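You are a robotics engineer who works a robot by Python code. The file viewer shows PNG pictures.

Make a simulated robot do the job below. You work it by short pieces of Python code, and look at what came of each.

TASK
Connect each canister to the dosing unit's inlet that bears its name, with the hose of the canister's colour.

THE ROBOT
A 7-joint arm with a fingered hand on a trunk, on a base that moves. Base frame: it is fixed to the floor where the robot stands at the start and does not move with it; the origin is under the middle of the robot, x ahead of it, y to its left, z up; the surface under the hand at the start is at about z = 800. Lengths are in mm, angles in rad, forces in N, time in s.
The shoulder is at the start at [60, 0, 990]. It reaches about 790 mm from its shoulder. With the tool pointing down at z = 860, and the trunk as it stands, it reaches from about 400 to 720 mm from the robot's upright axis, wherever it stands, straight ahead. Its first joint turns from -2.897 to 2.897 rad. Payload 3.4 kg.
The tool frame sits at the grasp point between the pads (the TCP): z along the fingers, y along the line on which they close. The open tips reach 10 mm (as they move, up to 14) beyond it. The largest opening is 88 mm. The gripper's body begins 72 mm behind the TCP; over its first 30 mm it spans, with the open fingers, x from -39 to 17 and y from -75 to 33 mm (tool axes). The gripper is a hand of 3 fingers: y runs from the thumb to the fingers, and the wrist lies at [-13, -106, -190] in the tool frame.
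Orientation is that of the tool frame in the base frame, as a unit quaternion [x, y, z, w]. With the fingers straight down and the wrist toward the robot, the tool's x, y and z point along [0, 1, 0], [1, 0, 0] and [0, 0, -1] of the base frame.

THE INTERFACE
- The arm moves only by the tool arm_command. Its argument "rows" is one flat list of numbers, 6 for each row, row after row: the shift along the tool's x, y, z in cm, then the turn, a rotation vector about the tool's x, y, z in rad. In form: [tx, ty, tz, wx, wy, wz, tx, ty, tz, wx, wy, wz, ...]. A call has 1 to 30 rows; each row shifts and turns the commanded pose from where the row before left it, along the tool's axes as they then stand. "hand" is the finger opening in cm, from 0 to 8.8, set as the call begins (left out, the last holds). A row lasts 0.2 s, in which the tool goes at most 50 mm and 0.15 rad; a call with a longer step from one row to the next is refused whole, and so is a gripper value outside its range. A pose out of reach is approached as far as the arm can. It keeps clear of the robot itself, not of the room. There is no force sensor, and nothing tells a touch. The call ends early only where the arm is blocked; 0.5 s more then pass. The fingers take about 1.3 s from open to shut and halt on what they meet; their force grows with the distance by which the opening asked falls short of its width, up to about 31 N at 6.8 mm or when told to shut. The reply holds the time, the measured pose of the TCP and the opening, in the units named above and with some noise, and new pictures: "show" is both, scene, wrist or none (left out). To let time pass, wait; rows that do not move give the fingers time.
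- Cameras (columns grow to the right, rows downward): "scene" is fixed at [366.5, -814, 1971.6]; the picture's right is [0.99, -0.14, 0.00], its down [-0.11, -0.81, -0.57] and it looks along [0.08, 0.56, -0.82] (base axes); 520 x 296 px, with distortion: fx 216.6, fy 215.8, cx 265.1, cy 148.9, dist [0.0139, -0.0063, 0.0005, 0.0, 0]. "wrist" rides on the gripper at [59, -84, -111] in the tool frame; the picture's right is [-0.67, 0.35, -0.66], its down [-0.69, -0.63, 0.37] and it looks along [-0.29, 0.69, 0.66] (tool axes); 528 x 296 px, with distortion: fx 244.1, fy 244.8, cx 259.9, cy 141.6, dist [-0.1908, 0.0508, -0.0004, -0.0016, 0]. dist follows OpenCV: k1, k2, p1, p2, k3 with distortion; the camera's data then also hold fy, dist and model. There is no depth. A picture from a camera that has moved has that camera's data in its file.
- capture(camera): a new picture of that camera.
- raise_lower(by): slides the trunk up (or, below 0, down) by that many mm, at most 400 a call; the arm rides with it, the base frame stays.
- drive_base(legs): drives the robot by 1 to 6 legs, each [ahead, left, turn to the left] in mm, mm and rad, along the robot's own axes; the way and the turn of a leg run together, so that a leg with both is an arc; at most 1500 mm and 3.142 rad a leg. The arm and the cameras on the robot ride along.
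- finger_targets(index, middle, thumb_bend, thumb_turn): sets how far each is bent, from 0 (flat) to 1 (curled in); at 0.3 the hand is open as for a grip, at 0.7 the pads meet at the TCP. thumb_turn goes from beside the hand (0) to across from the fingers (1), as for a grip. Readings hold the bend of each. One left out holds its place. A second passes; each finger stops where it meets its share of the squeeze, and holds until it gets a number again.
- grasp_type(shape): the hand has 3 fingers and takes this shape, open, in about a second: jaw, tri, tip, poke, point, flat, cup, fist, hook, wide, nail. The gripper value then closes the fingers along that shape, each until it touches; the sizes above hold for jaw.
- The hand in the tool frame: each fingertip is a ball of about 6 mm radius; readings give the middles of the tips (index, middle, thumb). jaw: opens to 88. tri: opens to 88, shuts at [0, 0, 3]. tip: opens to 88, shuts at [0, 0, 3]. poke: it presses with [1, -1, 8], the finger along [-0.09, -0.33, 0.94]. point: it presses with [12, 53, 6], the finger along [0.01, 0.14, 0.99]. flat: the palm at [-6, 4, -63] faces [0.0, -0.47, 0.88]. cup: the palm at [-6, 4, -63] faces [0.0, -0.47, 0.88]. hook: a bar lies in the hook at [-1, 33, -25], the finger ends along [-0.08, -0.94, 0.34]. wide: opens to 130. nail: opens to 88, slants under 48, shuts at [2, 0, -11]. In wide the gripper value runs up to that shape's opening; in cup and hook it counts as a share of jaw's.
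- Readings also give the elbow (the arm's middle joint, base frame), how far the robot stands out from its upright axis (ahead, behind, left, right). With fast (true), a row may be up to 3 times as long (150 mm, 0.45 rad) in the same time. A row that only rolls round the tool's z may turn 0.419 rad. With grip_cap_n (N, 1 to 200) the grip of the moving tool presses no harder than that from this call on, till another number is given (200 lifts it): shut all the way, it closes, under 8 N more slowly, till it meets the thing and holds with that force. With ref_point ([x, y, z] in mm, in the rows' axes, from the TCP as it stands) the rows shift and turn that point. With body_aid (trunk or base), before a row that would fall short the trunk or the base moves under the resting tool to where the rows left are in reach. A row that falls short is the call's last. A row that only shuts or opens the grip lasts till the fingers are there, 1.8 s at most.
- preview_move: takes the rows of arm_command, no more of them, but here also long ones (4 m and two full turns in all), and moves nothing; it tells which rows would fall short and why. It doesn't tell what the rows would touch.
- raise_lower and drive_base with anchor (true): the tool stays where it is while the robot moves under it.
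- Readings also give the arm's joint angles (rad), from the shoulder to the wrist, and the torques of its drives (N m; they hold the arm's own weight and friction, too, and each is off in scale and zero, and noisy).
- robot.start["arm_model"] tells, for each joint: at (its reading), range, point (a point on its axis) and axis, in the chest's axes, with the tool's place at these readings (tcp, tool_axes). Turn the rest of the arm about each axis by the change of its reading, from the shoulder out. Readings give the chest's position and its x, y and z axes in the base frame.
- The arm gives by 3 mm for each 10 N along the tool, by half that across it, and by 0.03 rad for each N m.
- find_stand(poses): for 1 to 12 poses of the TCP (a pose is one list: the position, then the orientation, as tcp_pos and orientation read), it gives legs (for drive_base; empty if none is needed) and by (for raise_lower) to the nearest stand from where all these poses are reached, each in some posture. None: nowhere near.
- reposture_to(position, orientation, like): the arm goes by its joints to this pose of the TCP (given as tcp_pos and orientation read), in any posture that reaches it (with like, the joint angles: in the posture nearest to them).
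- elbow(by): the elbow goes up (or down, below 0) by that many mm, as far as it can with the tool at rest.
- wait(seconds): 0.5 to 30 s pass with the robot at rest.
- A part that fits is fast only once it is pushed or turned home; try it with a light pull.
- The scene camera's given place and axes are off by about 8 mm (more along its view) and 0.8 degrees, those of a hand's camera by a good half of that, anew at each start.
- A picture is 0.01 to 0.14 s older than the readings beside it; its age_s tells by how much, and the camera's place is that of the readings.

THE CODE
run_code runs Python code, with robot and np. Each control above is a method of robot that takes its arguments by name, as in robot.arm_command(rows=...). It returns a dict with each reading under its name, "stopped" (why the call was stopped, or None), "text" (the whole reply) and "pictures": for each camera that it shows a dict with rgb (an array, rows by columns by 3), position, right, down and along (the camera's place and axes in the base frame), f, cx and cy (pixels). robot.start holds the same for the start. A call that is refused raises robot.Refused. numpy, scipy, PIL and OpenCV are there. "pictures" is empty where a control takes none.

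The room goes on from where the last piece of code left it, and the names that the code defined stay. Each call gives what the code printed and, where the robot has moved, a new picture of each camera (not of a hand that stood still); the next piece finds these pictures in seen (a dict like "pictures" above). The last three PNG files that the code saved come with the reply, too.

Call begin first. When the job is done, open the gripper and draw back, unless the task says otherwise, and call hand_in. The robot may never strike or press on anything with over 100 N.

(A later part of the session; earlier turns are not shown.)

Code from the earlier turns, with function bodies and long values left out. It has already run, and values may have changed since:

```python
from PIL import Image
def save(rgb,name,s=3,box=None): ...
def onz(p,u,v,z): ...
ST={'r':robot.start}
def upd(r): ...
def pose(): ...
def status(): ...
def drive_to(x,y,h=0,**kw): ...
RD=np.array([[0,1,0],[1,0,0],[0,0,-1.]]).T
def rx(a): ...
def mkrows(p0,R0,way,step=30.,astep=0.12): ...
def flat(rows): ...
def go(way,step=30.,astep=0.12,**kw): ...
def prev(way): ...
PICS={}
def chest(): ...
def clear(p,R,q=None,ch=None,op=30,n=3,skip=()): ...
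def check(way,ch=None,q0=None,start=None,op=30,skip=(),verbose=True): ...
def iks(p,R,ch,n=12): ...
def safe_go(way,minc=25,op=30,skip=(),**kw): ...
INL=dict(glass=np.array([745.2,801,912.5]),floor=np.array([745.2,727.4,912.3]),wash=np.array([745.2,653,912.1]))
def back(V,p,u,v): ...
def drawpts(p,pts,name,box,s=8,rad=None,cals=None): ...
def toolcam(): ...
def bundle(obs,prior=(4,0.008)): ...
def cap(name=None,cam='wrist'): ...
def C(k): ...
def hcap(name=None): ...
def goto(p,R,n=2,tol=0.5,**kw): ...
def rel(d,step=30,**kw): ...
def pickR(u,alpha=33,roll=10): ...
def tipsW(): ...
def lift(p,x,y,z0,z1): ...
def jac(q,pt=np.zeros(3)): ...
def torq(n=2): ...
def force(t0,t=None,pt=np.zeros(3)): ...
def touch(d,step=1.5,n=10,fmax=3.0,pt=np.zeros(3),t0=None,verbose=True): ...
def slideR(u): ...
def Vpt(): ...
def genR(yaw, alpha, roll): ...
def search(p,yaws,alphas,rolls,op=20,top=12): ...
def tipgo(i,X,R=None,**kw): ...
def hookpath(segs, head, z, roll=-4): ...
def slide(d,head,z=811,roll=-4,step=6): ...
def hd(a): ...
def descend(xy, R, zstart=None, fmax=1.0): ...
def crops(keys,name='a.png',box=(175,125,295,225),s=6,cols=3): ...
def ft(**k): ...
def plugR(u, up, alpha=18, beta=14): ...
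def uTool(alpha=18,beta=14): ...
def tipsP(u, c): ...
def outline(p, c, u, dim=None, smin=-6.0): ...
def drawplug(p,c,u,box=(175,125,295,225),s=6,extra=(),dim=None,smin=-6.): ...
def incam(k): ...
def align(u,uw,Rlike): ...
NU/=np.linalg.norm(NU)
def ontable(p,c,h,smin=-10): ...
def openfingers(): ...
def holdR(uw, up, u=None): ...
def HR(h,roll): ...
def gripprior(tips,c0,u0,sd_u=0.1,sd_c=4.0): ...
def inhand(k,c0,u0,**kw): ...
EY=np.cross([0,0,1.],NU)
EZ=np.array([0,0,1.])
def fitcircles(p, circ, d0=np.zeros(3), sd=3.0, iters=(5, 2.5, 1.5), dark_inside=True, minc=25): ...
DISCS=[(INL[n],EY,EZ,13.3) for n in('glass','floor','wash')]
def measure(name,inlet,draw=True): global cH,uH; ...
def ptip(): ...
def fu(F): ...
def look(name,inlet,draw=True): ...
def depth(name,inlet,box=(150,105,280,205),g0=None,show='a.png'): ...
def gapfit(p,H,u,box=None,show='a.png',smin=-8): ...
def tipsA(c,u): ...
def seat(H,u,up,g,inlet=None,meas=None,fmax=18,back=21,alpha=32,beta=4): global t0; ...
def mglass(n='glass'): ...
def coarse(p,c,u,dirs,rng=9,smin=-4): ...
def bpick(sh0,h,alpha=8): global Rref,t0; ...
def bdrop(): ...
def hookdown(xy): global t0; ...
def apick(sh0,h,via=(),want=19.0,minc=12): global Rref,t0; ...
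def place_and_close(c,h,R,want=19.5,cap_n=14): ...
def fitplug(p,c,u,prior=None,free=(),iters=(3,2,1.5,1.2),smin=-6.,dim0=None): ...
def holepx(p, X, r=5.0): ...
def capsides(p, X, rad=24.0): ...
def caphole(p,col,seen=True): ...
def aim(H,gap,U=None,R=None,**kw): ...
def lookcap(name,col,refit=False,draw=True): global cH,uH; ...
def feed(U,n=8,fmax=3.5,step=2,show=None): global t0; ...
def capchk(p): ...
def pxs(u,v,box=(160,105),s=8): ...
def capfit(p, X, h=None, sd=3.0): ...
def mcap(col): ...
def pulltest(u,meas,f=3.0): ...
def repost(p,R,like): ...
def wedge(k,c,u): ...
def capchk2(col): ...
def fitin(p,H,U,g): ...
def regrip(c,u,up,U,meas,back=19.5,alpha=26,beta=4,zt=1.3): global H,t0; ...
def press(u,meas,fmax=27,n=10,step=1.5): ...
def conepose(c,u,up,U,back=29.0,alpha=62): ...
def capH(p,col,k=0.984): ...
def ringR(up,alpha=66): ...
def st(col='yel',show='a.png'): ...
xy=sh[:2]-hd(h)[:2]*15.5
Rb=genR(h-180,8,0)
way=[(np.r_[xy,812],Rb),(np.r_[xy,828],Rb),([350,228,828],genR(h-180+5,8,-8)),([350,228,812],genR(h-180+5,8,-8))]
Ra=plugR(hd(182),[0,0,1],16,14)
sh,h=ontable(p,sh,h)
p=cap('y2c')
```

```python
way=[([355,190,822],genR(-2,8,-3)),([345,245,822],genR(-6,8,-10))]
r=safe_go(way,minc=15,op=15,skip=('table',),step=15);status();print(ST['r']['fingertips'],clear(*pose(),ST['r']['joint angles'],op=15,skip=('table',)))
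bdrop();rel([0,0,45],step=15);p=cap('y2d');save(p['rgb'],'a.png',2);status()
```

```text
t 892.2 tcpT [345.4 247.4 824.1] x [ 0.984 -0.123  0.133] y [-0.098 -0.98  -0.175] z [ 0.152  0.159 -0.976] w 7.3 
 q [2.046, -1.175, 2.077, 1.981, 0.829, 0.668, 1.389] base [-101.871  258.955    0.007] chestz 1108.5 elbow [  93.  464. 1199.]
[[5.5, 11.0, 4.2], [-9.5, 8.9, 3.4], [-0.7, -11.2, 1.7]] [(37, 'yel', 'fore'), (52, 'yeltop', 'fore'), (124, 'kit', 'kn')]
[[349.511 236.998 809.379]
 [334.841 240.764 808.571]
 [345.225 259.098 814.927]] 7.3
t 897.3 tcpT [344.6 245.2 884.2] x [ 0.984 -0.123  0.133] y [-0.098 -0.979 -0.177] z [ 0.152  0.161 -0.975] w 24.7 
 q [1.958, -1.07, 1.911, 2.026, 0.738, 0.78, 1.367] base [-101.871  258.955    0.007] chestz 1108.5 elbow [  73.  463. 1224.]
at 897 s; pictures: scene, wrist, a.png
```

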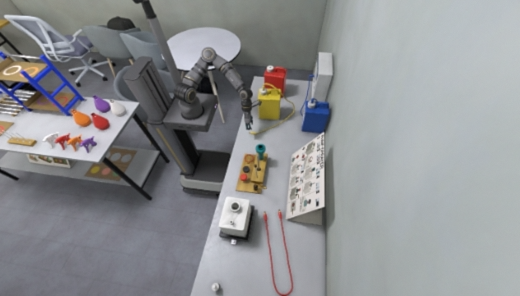

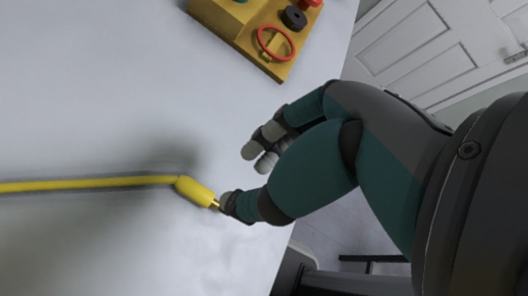

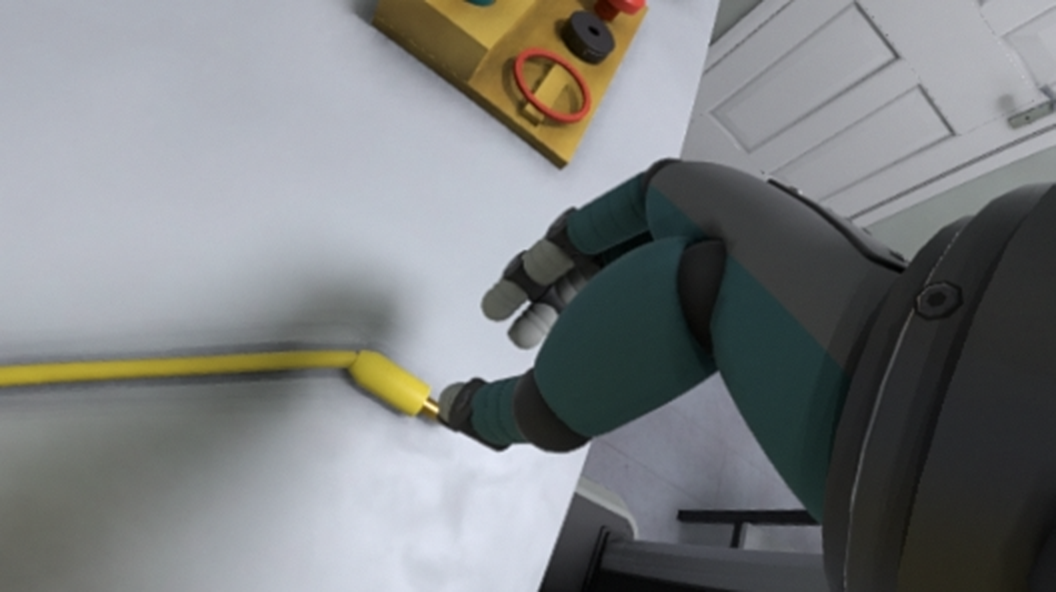

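```python
X=onz(p,212,201,807.7);sh,h=ontable(p,X[:2],174)
Image.fromarray(drawplug(p,sh,hd(h),smin=-22,box=(160,155,260,235),s=8)).save('a.png')
way=[([345,230,1000],genR(30,8,0)),([345,230,1100],genR(80,0,0)),([330,260,1200],RD)]
for w in way:
    r=safe_go([w],op=26)
    if r is None: break
    status()
```

```text
shoulder [339.2 247.8 807.7] heading 178.5 rms 0.39
t 899.0 tcpT [ 343.9  230.3 1002.8] x [0.858 0.494 0.138] y [ 0.499 -0.867  0.002] z [ 0.121  0.067 -0.99 ] w 24.7 
 q [1.616, -0.745, 1.529, 2.238, 0.457, 0.524, 0.827] base [-101.871  258.955    0.007] chestz 1108.5 elbow [   0.  430. 1303.]
t 901.2 tcpT [ 346.9  230.3 1096.6] x [ 0.173  0.985 -0.   ] y [ 0.985 -0.173  0.004] z [ 0.004 -0.001 -1.   ] w 24.7 
 q [0.965, -0.284, 0.775, 2.149, 0.33, 0.562, -0.183] base [-101.871  258.955    0.007] chestz 1108.5 elbow [ -52.  313. 1368.]
t 903.1 tcpT [ 329.4  260.5 1202.4] x [0.001 1.    0.003] y [ 1.    -0.001 -0.   ] z [-0.     0.003 -1.   ] w 24.5 
 q [0.829, -0.38, 0.59, 1.901, 0.405, 0.942, -0.328] base [-101.871  258.955    0.007] chestz 1110.3 elbow [ -75.  325. 1362.]
at 903 s; pictures: scene, wrist, a.png
```

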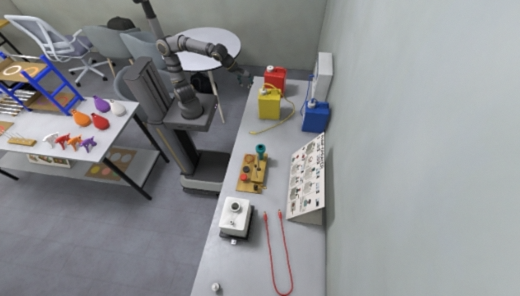

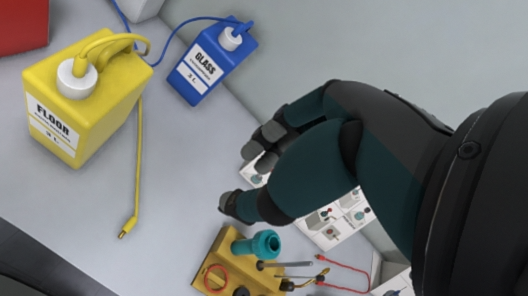

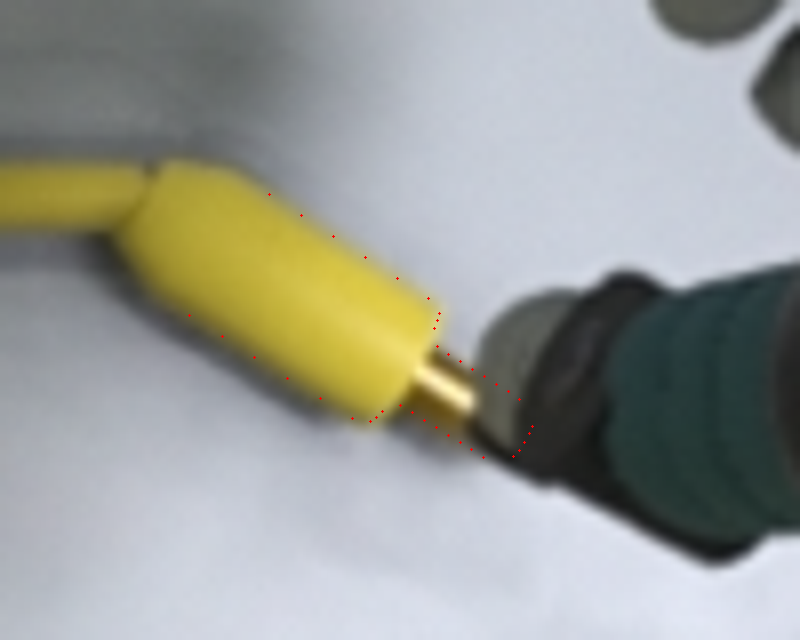

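```python
Ra=plugR(hd(h),[0,0,1],16,14)
a=apick(sh,h,via=[([350,250,1080],genR(135,8,5)),([358,248,960],Ra)],want=19.5)
if a is not None:
    cH,uH=a;print('wedge',wedge('g2',cH,uH));status()
```

```text
-> [ 350.  250. 1080.] ikerr 0.0 q [ 0.74  0.12  0.41  1.92  0.8   1.03 -1.48] worst (127, 'yeltop', 'fi')
  -> [358. 248. 960.] ikerr 0.0 q [ 0.49  0.87  0.4   1.27  0.27  1.54 -1.91] worst (96, 'yel', 'fi')
  -> [359. 247. 880.] ikerr 0.0 q [ 0.47  1.05  0.37  1.24  0.23  1.41 -1.97] worst (67, 'teal', 'fore')
  -> [359. 247. 835.] ikerr 0.0 q [ 0.45  1.16  0.35  1.19  0.22  1.36 -2.01] worst (39, 'teal', 'fore')
  -> [359. 247. 811.] ikerr 0.0 q [ 0.44  1.23  0.35  1.15  0.21  1.34 -2.02] worst (31, 'teal', 'fore')
{'index': 0.54, 'middle': 0.57, 'thumb_bend': 0.56, 'thumb_turn': 0.96} -> [0.54, 0.56, 0.57, 0.98] [[5.5, 23.3, 3.8], [-8.3, 22.2, 2.7], [4.9, -21.9, 3.3]] 30.8
0 [356.8 246.2 813.8] F [-0.2  0.2 -0.1] w 30.8 tipz [813.  810.3 810.7]
1 [357.7 246.8 812.5] F [-0.1  0.  -0.1] w 30.8 tipz [811.7 809.  809.4]
2 [357.7 246.8 812.5] F [-0.   0.1 -0. ] w 30.8 tipz [811.7 809.  809.4]
3 [358.7 246.2 811.2] F [0.2 1.2 1.9] w 30.8 tipz [810.4 808.4 808.1]
shoulder [339.  247.8 807.7] heading 178.1 rms 0.28
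along err -0.4 side -1.4 tcp z 810.5
[[ -7.9  20.2 810.4]
 [-22.9  22.2 808.4]
 [-20.3 -23.7 808.1]]
{'index': 0.59, 'middle': 0.62, 'thumb_bend': 0.62} -> [0.59, 0.6, 0.61, 0.99] [[4.5, 17.4, 3.2], [-9.3, 16.7, 2.6], [4.1, -14.4, 2.2]] 18.6
{'index': 0.69, 'middle': 0.73, 'thumb_bend': 0.73} -> [0.54, 0.59, 0.72, 0.99] [[6.2, 20.2, 6.2], [-8.7, 16.0, 4.5], [4.4, -4.7, 1.6]] 9.1
shoulder [338.7 251.6 807.7] heading 175.4 rms 0.28
in hand: shoulder [15.3  6.1 10.7] u [0.947 0.162 0.278] tip [30.5  8.7 15.1] rms 0.18 fingers s [ -8.6 -23.3 -15.1] d [11.5 13.  12.3] r 3.8 7.78
in hand: shoulder [17.2  8.4  9.7] u [0.916 0.324 0.235] tip [31.8 13.6 13.5] rms 0.21 fingers s [ -7.6 -24.7 -15.5] d [11.8 13.9 12.9] r 3.76 7.78
[[6.6, 17.1, 6.6], [-10.2, 13.5, 4.4], [8.0, -7.4, 1.2]] 9.7
wedge 2.8
t 929.7 tcpT [358.7 246.7 822.7] x [-0.94  -0.215  0.266] y [-0.206  0.977  0.062] z [-0.273  0.003 -0.962] w 9.7 
 q [0.449, 1.196, 0.349, 1.168, 0.208, 1.349, -2.012] base [-101.871  258.955    0.007] chestz 1110.8 elbow [ 192.  162. 1176.]
at 930 s; pictures: scene, wrist, a.png
```

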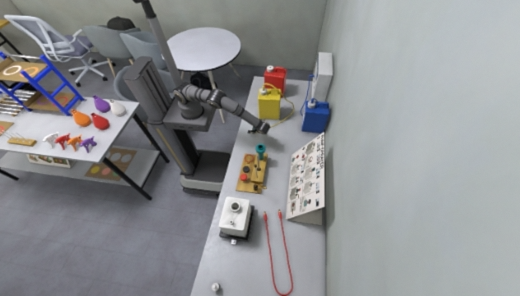

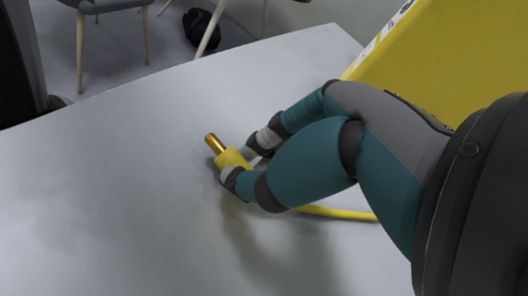

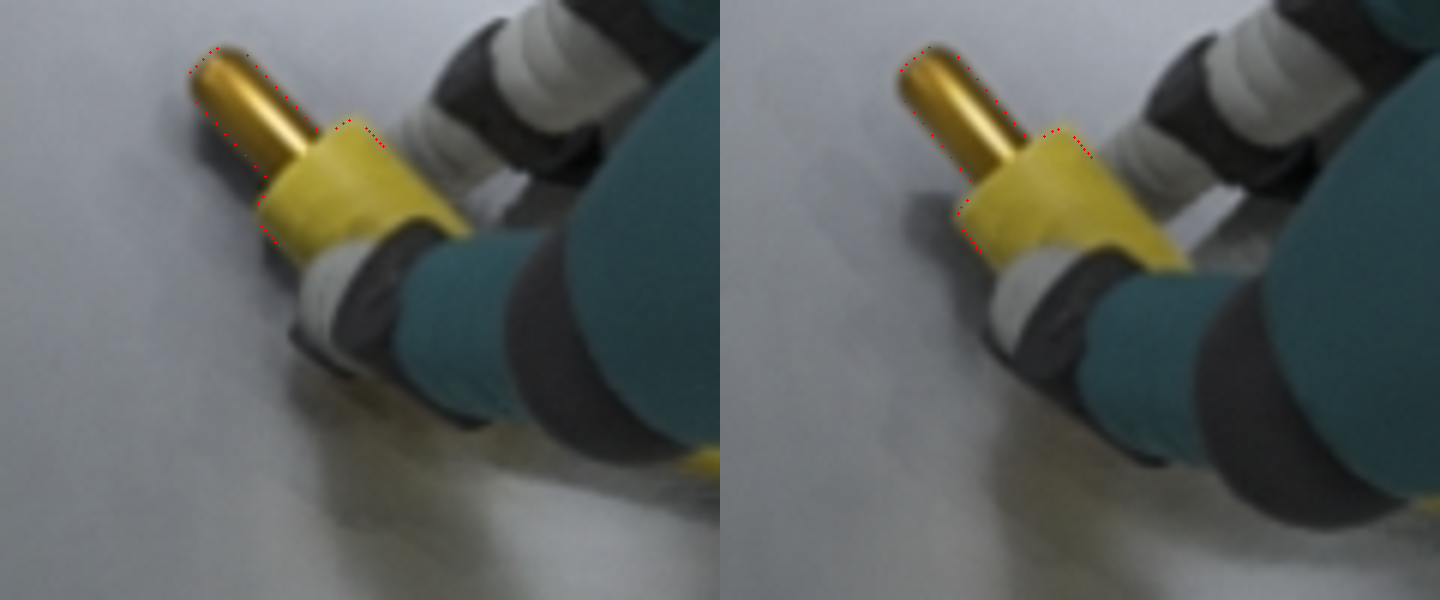

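```python
for i in range(3):
    upd(robot.wait(seconds=4));cap('g3');cH,uH=inhand('g3',cH,uH);print(ST['r']['fingertips'],ST['r']['width'],'wedge',wedge('g3',cH,uH))
```

```text
in hand: shoulder [17.2  8.3  9.5] u [0.922 0.317 0.222] tip [32.  13.3 13.1] rms 0.18 fingers s [ -7.6 -24.8 -15.3] d [11.9 13.9 12.9] r 3.77 7.81
[[6.6, 17.1, 6.6], [-10.2, 13.5, 4.4], [8.0, -7.4, 1.2]] 9.7 wedge 2.8
in hand: shoulder [17.2  8.3  9.6] u [0.921 0.319 0.222] tip [32.  13.4 13.2] rms 0.19 fingers s [ -7.6 -24.8 -15.4] d [11.9 13.9 12.9] r 3.78 7.77
[[6.6, 17.1, 6.6], [-10.2, 13.5, 4.4], [8.0, -7.4, 1.2]] 9.7 wedge 2.9
in hand: shoulder [17.2  8.3  9.7] u [0.92  0.32  0.224] tip [31.9 13.4 13.3] rms 0.18 fingers s [ -7.6 -24.7 -15.4] d [11.9 13.9 12.9] r 3.76 7.79
[[6.6, 17.1, 6.6], [-10.2, 13.5, 4.4], [8.0, -7.4, 1.2]] 9.7 wedge 2.9
at 942 s; pictures: scene, wrist
```

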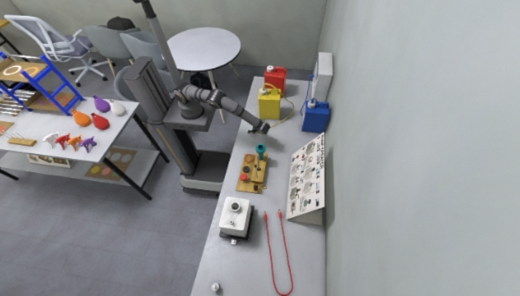

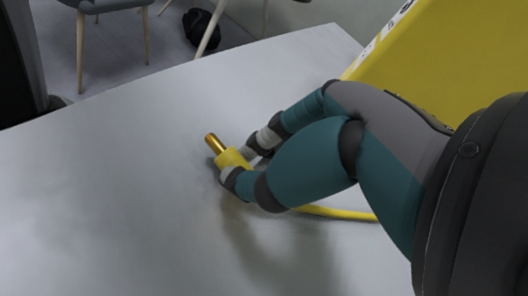

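```python
way=[([365,252,930],HR(176,14)),([400,260,1000],HR(135,14)),([435,270,1030],HR(90,14))]
for w in way:
    r=safe_go([w],op=15,minc=20,skip=('table',),step=18,astep=0.08)
    if r is None: break
    status()
cap('g4');cH,uH=inhand('g4',cH,uH);print('wedge',wedge('g4',cH,uH))
ps=cap('sc',cam='scene');save(ps['rgb'],'b.png',7,box=(215,45,355,185))
```

```text
t 943.5 tcpT [364.5 251.9 929.4] x [-0.936 -0.208  0.285] y [-0.259  0.953 -0.156] z [-0.239 -0.22  -0.946] w 9.6 
 q [0.356, 0.862, 0.339, 1.304, 0.131, 1.414, -1.833] base [-101.871  258.955    0.007] chestz 1110.8 elbow [ 167.  195. 1254.]
t 946.0 tcpT [ 400.9  258.2 1000.1] x [-0.837  0.467  0.286] y [ 0.438  0.884 -0.161] z [-0.328 -0.009 -0.945] w 9.6 
 q [0.41, 0.674, 0.288, 1.363, 0.389, 1.246, -1.302] base [-101.871  258.955    0.007] chestz 1110.8 elbow [ 134.  193. 1294.]
t 948.5 tcpT [ 433.6  270.9 1029.8] x [-0.272  0.92   0.284] y [ 0.933  0.324 -0.158] z [-0.238  0.222 -0.946] w 9.3 
 q [0.326, 0.443, 0.176, 1.602, 0.511, 0.833, -0.684] base [-101.871  258.955    0.007] chestz 1110.8 elbow [  93.  220. 1333.]
in hand: shoulder [22.2  9.2 15.8] u [0.906 0.301 0.298] tip [36.7 14.  20.6] rms 0.34 fingers s [-14.5 -31.5 -22.3] d [13.4 14.5 14.1] r 3.6 7.05
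wedge 6.2
at 949 s; pictures: scene, wrist, b.png
```

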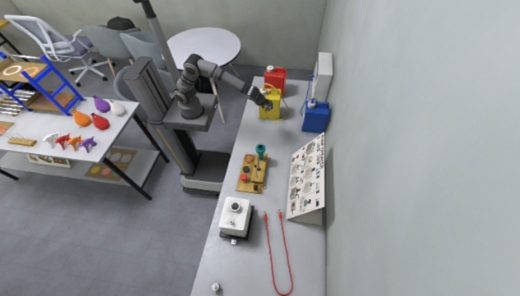

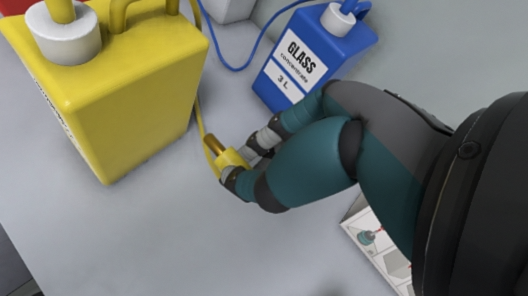

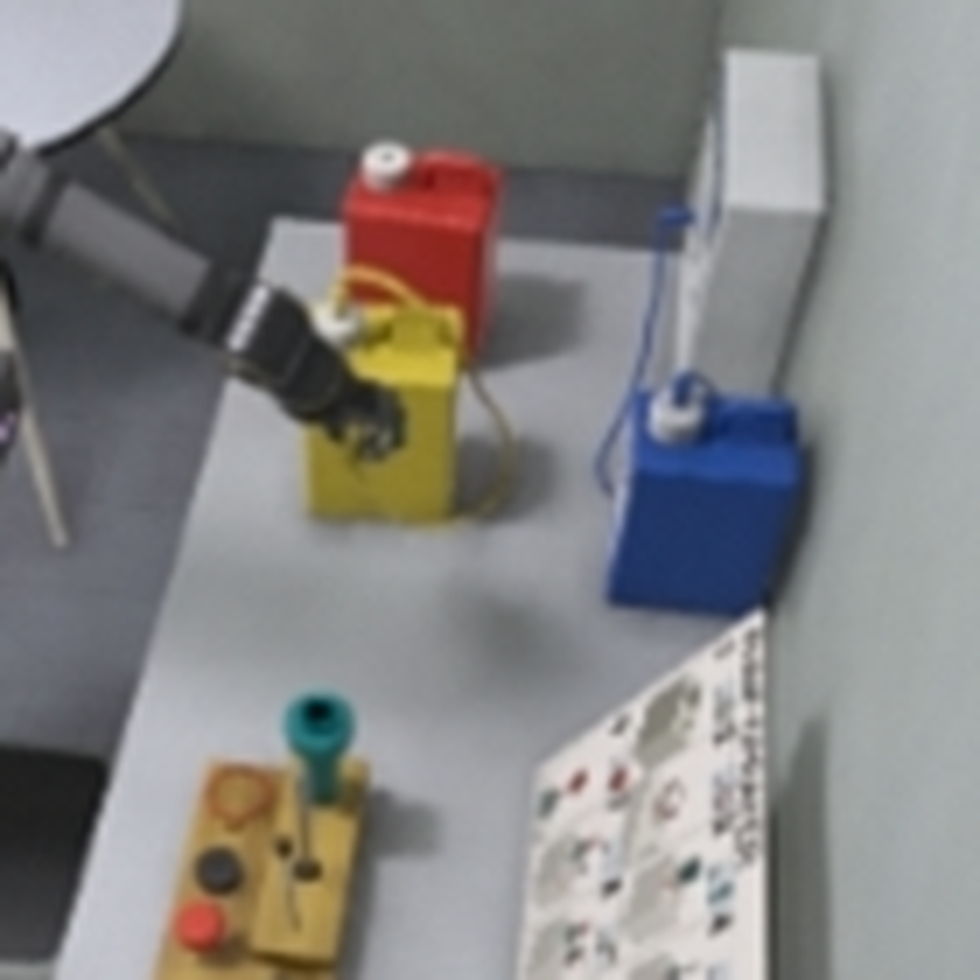

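```python
cH,uH=inhand('g3',np.array([17.2,8.3,9.6]),np.array([0.92,0.32,0.224]))
r=drive_to(85,305);status();print(r['stopped'],clear(*pose(),ST['r']['joint angles'],op=15))
p=cap('g5');save(p['rgb'],'a.png',2)
ps=cap('sc',cam='scene');save(ps['rgb'],'b.png',7,box=(215,45,355,185))
```

```text
in hand: shoulder [17.2  8.3  9.7] u [0.92  0.321 0.225] tip [31.9 13.5 13.3] rms 0.18 fingers s [ -7.6 -24.7 -15.4] d [11.9 13.9 12.9] r 3.77 7.79
t 950.3 tcpT [ 619.9  311.6 1030.8] x [-0.267  0.921  0.285] y [ 0.935  0.319 -0.155] z [-0.233  0.225 -0.946] w 9.3 
 q [0.326, 0.442, 0.176, 1.602, 0.511, 0.833, -0.684] base [ 87.699 307.295  -0.004] chestz 1112.1 elbow [ 278.  263. 1332.]
None [(25, 'bluetop', 'kn'), (44, 'blue', 'fi'), (113, 'yeltop', 'cam')]
at 951 s; pictures: scene, wrist, a.png, b.png
```

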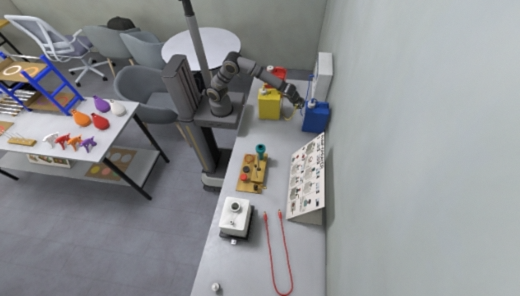

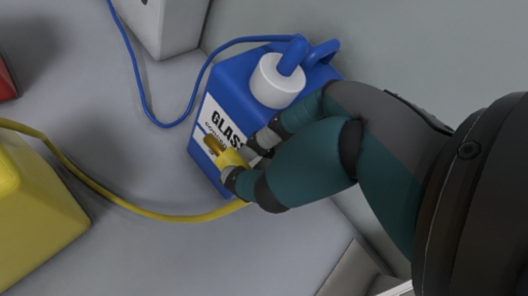

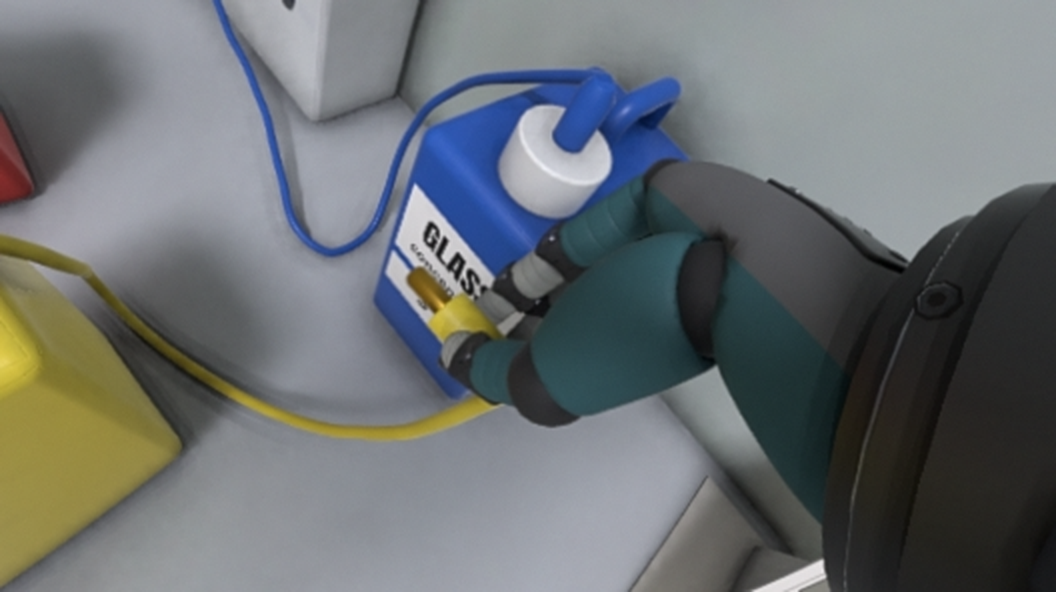

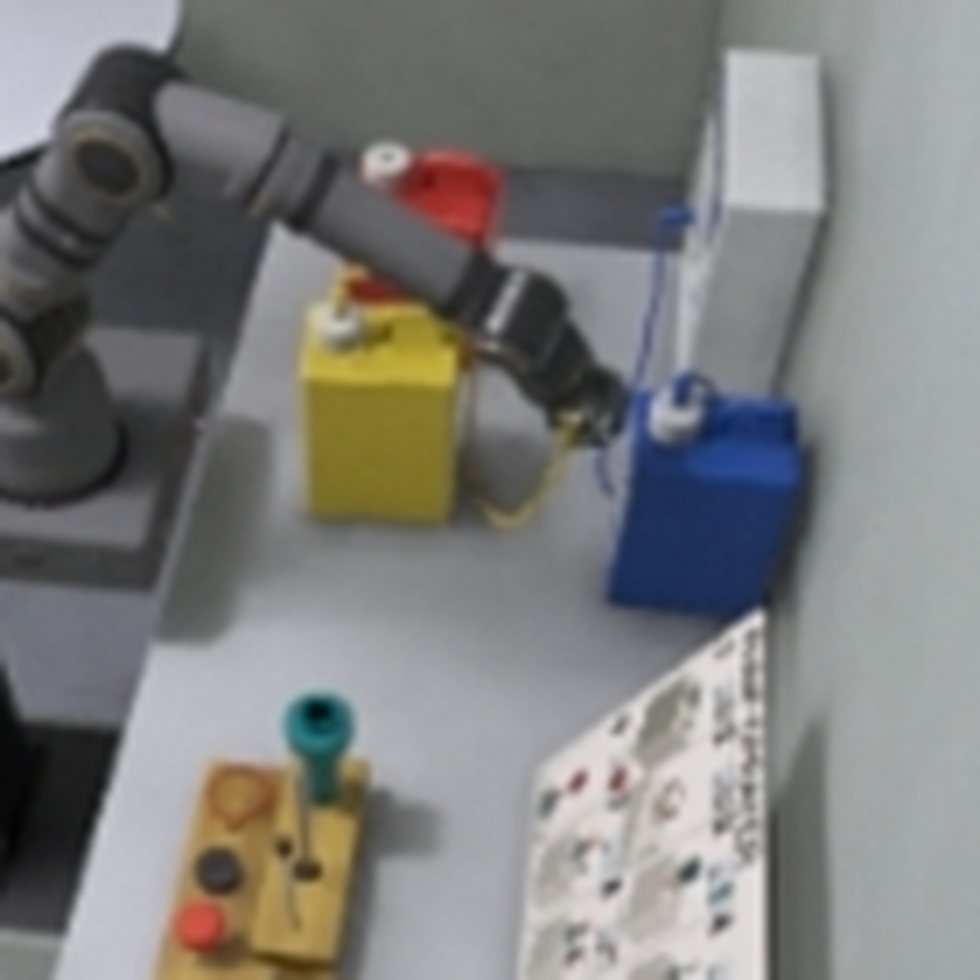

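```python
go([([612,312,1055],None)],step=15)
p0,R0=pose();q=ST['r']['joint angles'];cp,cR=chest()
for dy in range(0,230,40): print(dy,clear(p0+[0,dy,0],R0,q,(cp+[0,dy,0],cR),op=15))
RF=holdR(NU,rx(32)@[0,0,1]);Hf=INL['floor'];pf=Hf-NU*45-RF@ptip();print(pf)
wayU=[([630,590,1045],HR(60,14)),([645,660,1030],HR(25,5)),([pf[0]-3,pf[1],1000],RF),(pf,RF),(Hf+NU*14-RF@ptip(),RF)]
res=check(wayU,ch=(cp+[0,208,0],cR),q0=q,start=(p0+[0,208,0],R0),op=15)
```

```text
0 [(33, 'bluetop', 'kn'), (67, 'blue', 'fi'), (113, 'yeltop', 'th')]
40 [(25, 'bluetop', 'kn'), (67, 'blue', 'fi'), (78, 'yeltop', 'th')]
80 [(25, 'bluetop', 'kn'), (50, 'yeltop', 'th'), (67, 'blue', 'fi')]
120 [(26, 'bluetop', 'kn'), (40, 'yeltop', 'th'), (70, 'blue', 'fi')]
160 [(40, 'yeltop', 'th'), (41, 'bluetop', 'body2'), (89, 'blue', 'fi')]
200 [(45, 'yeltop', 'thb'), (65, 'bluetop', 'body2'), (101, 'yel', 'th')]
[664.282 717.126 913.991]
  -> [ 630.  590. 1045.] ikerr 0.0 q [-0.07  0.29 -0.    1.76  0.19  0.55  0.25] worst (60, 'yeltop', 'cuff')
  -> [ 645.  660. 1030.] ikerr 0.0 q [-0.83  0.48 -0.48  1.64 -0.5   0.7   1.66] worst (67, 'unit', 'fi')
  -> [ 661.  717. 1000.] ikerr 0.0 q [-0.67  0.64 -0.34  1.41 -0.06  0.81  1.89] worst (65, 'unit', 'fi')
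  -> [664. 717. 914.] ikerr 0.0 q [-0.66  0.8  -0.33  1.45 -0.04  0.62  1.93] worst (40, 'redtop', 'fore')
  -> [723. 716. 914.] ikerr 0.0 q [-0.53  1.01 -0.28  1.05 -0.    0.78  1.85] worst (1, 'unit', 'cam')
at 952 s; pictures: scene, wrist
```

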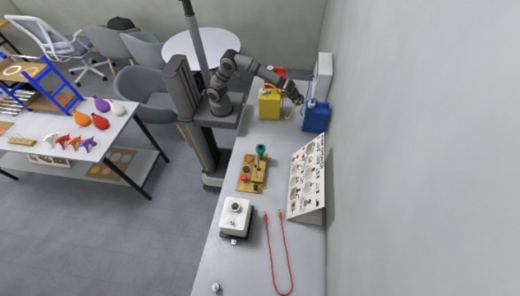

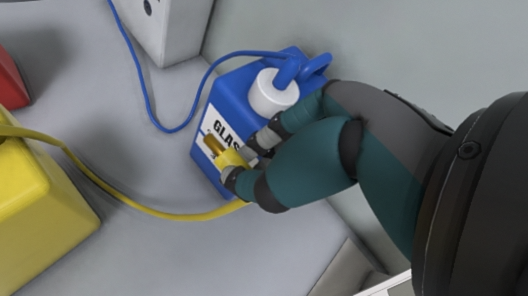

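```python
r=drive_to(90,515);status();print(r['stopped'],clear(*pose(),ST['r']['joint angles'],op=15))
for w in wayU[:3]:
    r=safe_go([w],op=15,minc=20,step=18,astep=0.08)
    if r is None: break
    status()
p=cap('g6');save(p['rgb'],'a.png',2)
ps=cap('sc',cam='scene');save(ps['rgb'],'b.png',7,box=(215,25,355,165))
```

```text
t 953.6 tcpT [ 612.9  515.2 1054.4] x [-0.261  0.922  0.286] y [ 0.936  0.314 -0.157] z [-0.234  0.226 -0.945] w 9.3 
 q [0.328, 0.379, 0.173, 1.613, 0.504, 0.881, -0.656] base [ 87.008 506.758  -0.001] chestz 1111.3 elbow [ 267.  472. 1343.]
None [(47, 'yeltop', 'thb'), (66, 'bluetop', 'body2'), (103, 'yel', 'th')]
t 956.0 tcpT [ 629.   592.4 1043.6] x [0.228 0.932 0.283] y [ 0.969 -0.189 -0.156] z [-0.092  0.31  -0.946] w 8.8 
 q [-0.079, 0.29, 0.005, 1.765, 0.176, 0.543, 0.267] base [ 87.064 506.566  -0.001] chestz 1111.7 elbow [ 251.  517. 1352.]
t 958.8 tcpT [ 645.7  660.4 1032.3] x [0.7   0.671 0.245] y [ 0.693 -0.721 -0.006] z [ 0.172  0.174 -0.97 ] w 8.2 
 q [-0.805, 0.468, -0.442, 1.641, -0.529, 0.714, 1.676] base [ 87.064 506.566  -0.001] chestz 1111.7 elbow [ 254.  602. 1330.]
t 961.1 tcpT [662.3 715.6 999.3] x [0.923 0.151 0.354] y [ 0.307 -0.844 -0.44 ] z [ 0.232  0.515 -0.825] w 8.2 
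 q [-0.648, 0.639, -0.312, 1.407, -0.079, 0.812, 1.906] base [ 87.064 506.566  -0.001] chestz 1111.7 elbow [ 294.  608. 1302.]
at 961 s; pictures: scene, wrist, a.png, b.png
```

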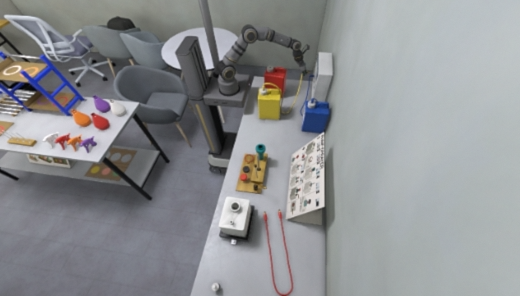

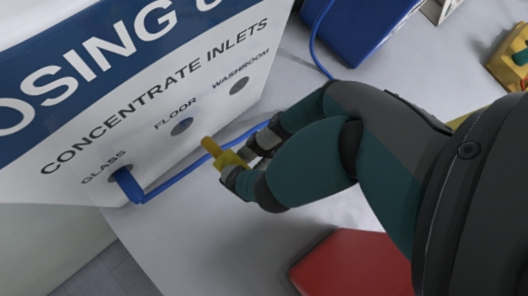

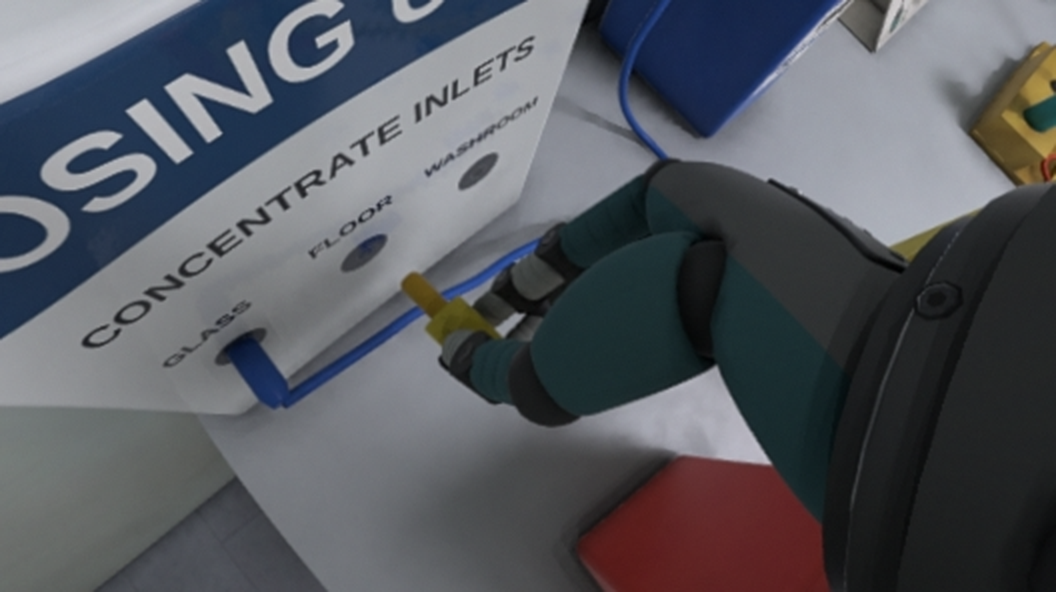

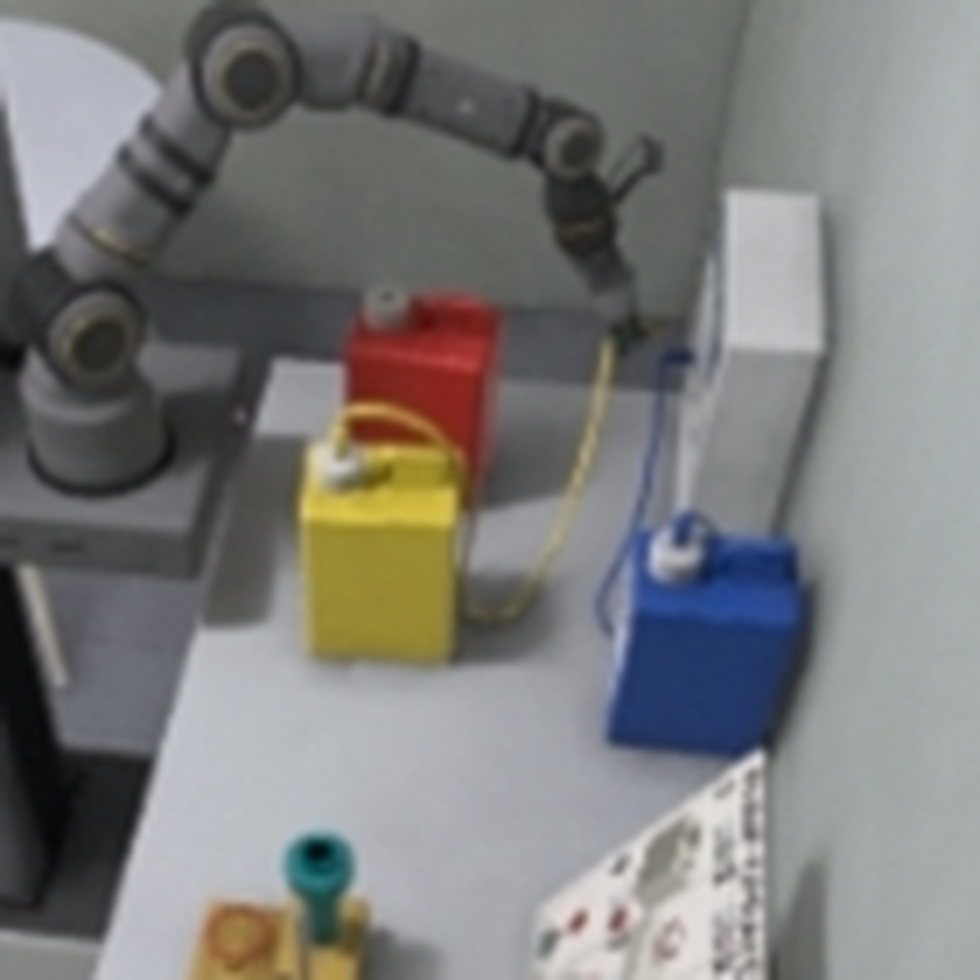

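```python
print(DISCS)
safe_go([(pf,RF)],op=15,minc=20,step=18)
p,H,e,uw=measure('uf1','floor');print('wedge',wedge('uf1',cH,uH),ST['r']['fingertips'])
```

```text
[(array([746.927, 791.872, 908.364]), array([ 0.012,  1.   , -0.   ]), array([0., 0., 1.]), 13.3), (array([746.053, 716.979, 908.45 ]), array([ 0.012,  1.   , -0.   ]), array([0., 0., 1.]), 13.3), (array([745.05 , 642.289, 908.752]), array([ 0.012,  1.   , -0.   ]), array([0., 0., 1.]), 13.3)]
in hand: shoulder [17.6  6.5 10.9] u [0.948 0.205 0.243] tip [32.8  9.8 14.8] rms 0.09 fingers s [ -9.8 -26.5 -13.6] d [12.8 12.7 12.7] r 3.72 7.63
face shift [-0.4  0.1 -0.3] [36 48 48] 0.17 0.55 | tip-hole: in -45.2 left 3.1 up 0.5 tilt left 6.3 up 2.5
wedge 4.7 [[6.4, 16.8, 5.4], [-10.2, 13.5, 4.4], [8.6, -6.5, 1.0]]
at 963 s; pictures: scene, wrist, a.png
```

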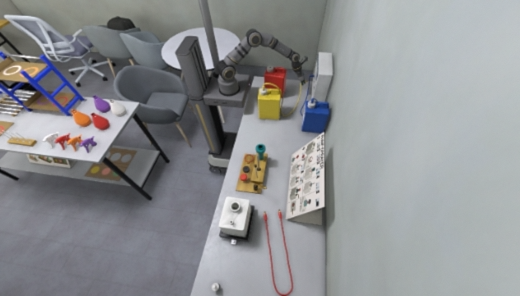

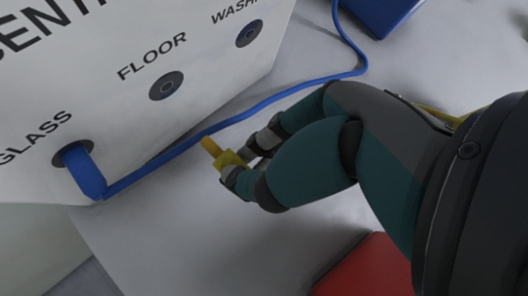

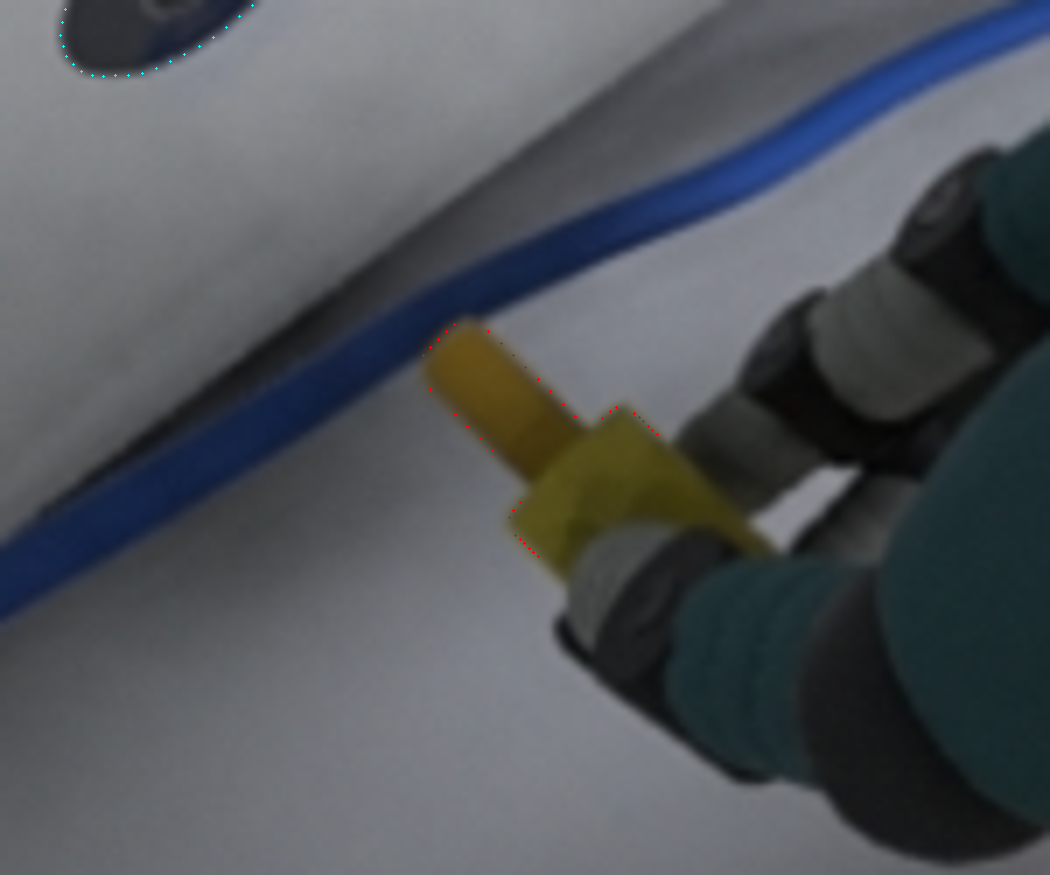

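```python
LAST='uf1';UU=NU+np.array([0,0,0.07]);UU/=np.linalg.norm(UU)
def aimU(H,gap,roll=32):
    p0,R0=PICS[LAST]['tcp'];R1=holdR(UU,rx(roll)@[0,0,1])
    return upd(robot.arm_command(rows=flat(mkrows(p0,R0,[(H-NU*gap-R1@ptip(),R1)],8,0.06))))
aimU(H,14);p,H,e,uw=measure('uf2','floor');LAST='uf2';print('wedge',wedge('uf2',cH,uH),ST['r']['fingertips'],clear(*pose(),ST['r']['joint angles'],op=15))
```

```text
in hand: shoulder [17.3  6.7 11.2] u [0.939 0.218 0.267] tip [32.3 10.2 15.4] rms 0.14 fingers s [ -9.6 -26.2 -13.8] d [12.7 12.8 12.8] r 3.66 7.56
face shift [-0.5  1.1  0. ] [38 48 48] 0.18 0.46 | tip-hole: in -14.0 left -0.7 up -1.3 tilt left 0.3 up 2.3
wedge 4.6 [[6.4, 16.8, 5.4], [-10.2, 13.5, 4.4], [8.6, -6.5, 1.0]] [(31, 'unit', 'cam'), (47, 'redtop', 'fore'), (67, 'red', 'w2')]
at 964 s; pictures: scene, wrist, a.png
```

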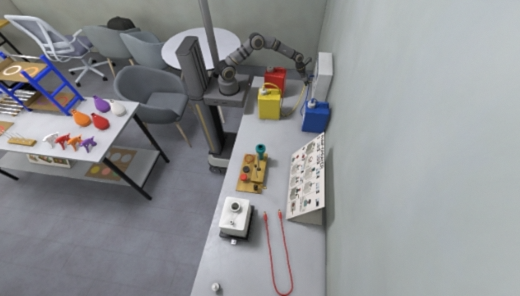

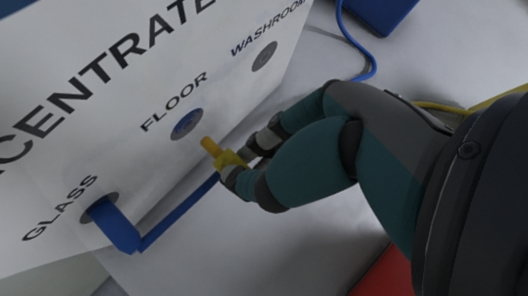

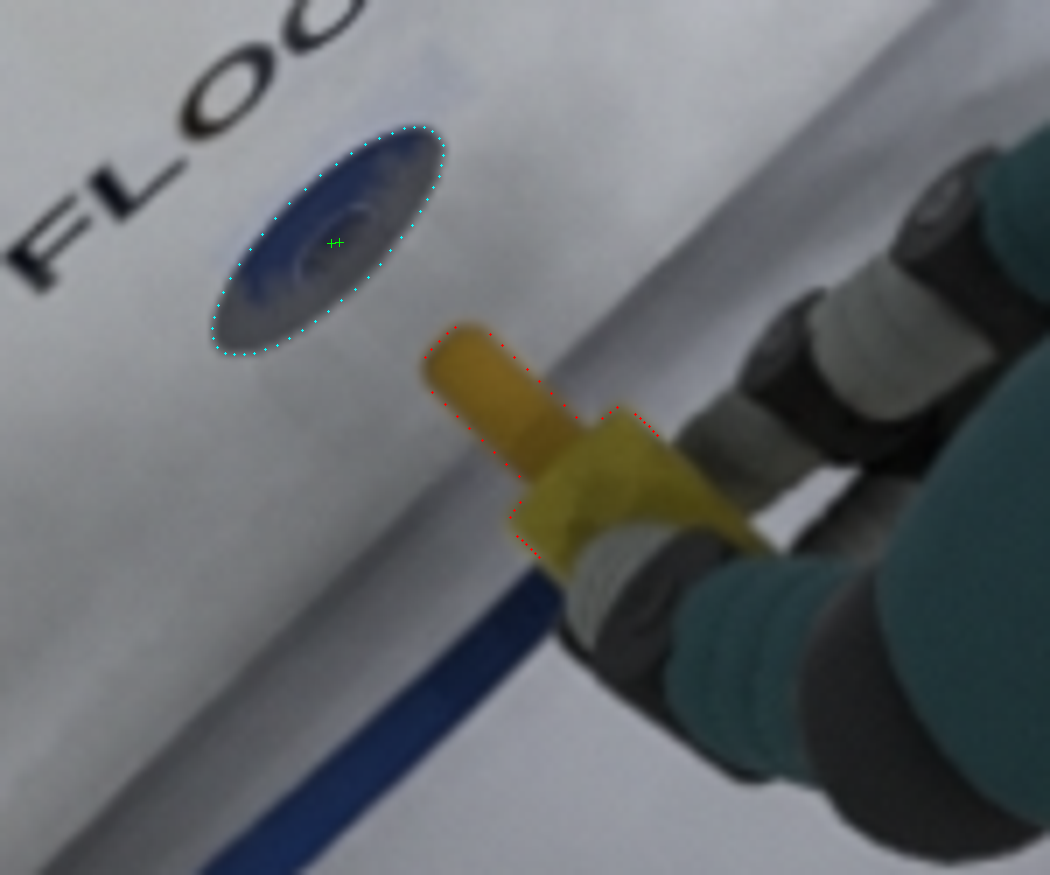

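```python
aimU(H,2.5);p,H,e,uw=look('uf3','floor');LAST='uf3'
if np.hypot(e@EY,e@EZ)>0.6:
    aimU(H,2.0);p,H,e,uw=look('uf3','floor')
t0=torq(2)
def ushow(inlet):
    def f(p):
        p0,R0=p['tcp'];e=p0+R0@ptip()-INL[inlet]-fitcircles(p,DISCS)[0];return 'in %.1f left %.1f up %.1f'%(e@NU,e@EY,e@EZ)
    return f
feed(NU,n=5,fmax=2.5,step=1.6,show=ushow('floor'))
```

```text
face shift [-0.1  0.8  0.7] [37 42 48] 0.16 | tip-hole: in -2.9 left 0.1 up 0.4 tilt left -0.2 up 4.2 w 8.1
F [-0.1 -0.1  0.1] tip-hole (readings) [-1.2 -0.4 -0.1] w 8.1 in -1.4 left -0.7 up -0.3
F [-0.2 -0.1 -0. ] tip-hole (readings) [ 0.2 -0.7 -1.3] w 8.0 in 0.9 left -0.3 up -0.6
F [-0.4  0.1  0.2] tip-hole (readings) [ 2.8 -0.4 -1. ] w 7.6 in 2.9 left -0.1 up -1.2
F [-1.1 -0.2  0.1] tip-hole (readings) [ 4.  -0.6 -1.3] w 7.3 in 3.8 left -0.3 up -0.8
F [-3.  -0.3 -0.1] tip-hole (readings) [ 6.4  0.3 -0.5] w 7.2 in 4.9 left -0.1 up -0.3
at 972 s; pictures: scene, wrist, a.png
```

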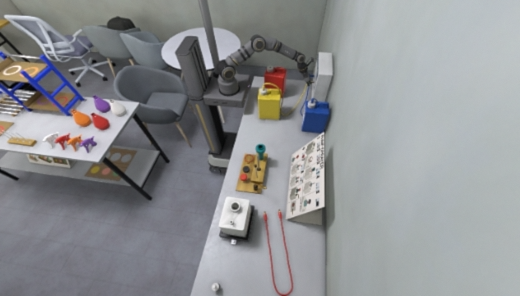

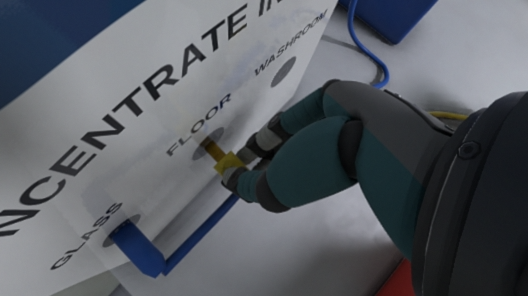

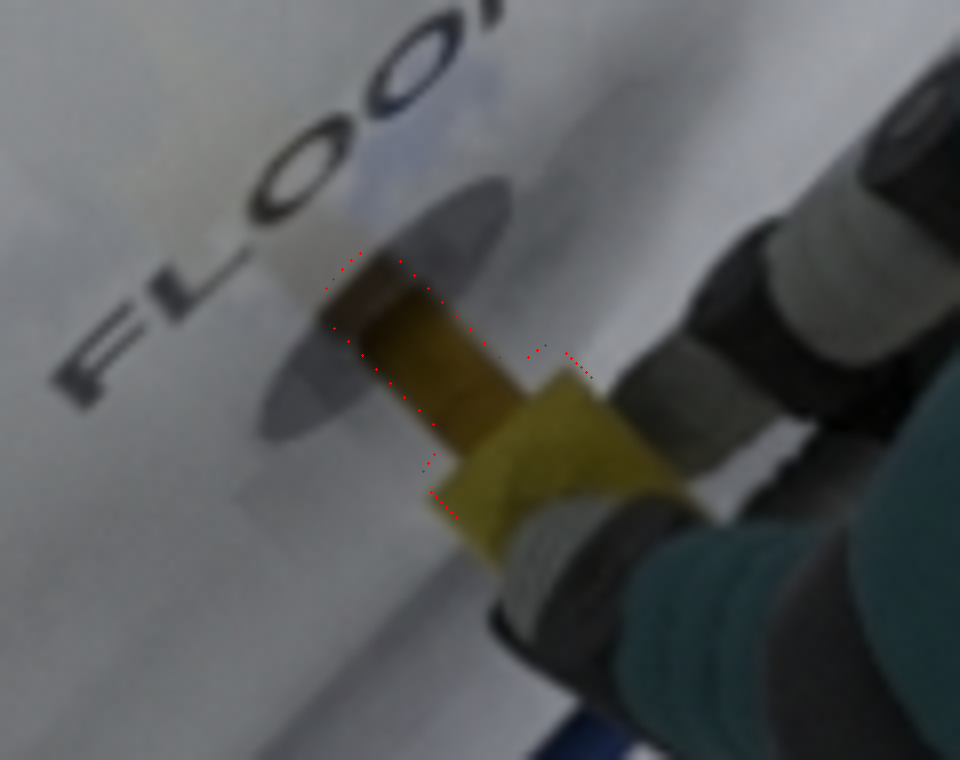

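```python
def ust(inlet,show='a.png'):
    p=cap('s');Hh=INL[inlet]+fitcircles(p,DISCS)[0];p0,R0=p['tcp'];F=force(t0,torq(1),pt=ptip());e=p0+R0@ptip()-Hh
    print('F',F.round(1),'w',ST['r']['width'],'model in %.1f left %.1f up %.1f'%(e@NU,e@EY,e@EZ),np.array(ST['r']['fingertips']).round(0).tolist(),end=' ');_,_,g=gapfit(p,Hh,NU,smin=-3,show=show);return F,g,e
F,g,e=ust('floor')
for i in range(2):
    rel(NU*1.5);F,g,e=ust('floor')
    if -F[0]>6: break
```

```text
F [-3.  -0.4 -0.2] w 7.2 model in 4.9 left -0.1 up -0.2 [[5.0, 16.0, 6.0], [-11.0, 13.0, 5.0], [7.0, -6.0, -0.0]] gap shoulder to face 14.0 score 21.0
F [-3.4 -0.3 -0.2] w 6.8 model in 5.8 left -0.0 up -0.2 [[5.0, 16.0, 6.0], [-11.0, 13.0, 5.0], [6.0, -7.0, 1.0]] gap shoulder to face 14.2 score 19.7
F [-4.3 -0.8  0.5] w 6.6 model in 7.3 left -0.3 up -0.3 [[5.0, 16.0, 6.0], [-11.0, 13.0, 5.0], [7.0, -6.0, 1.0]] gap shoulder to face 14.0 score 14.6
at 974 s; pictures: scene, wrist, a.png
```

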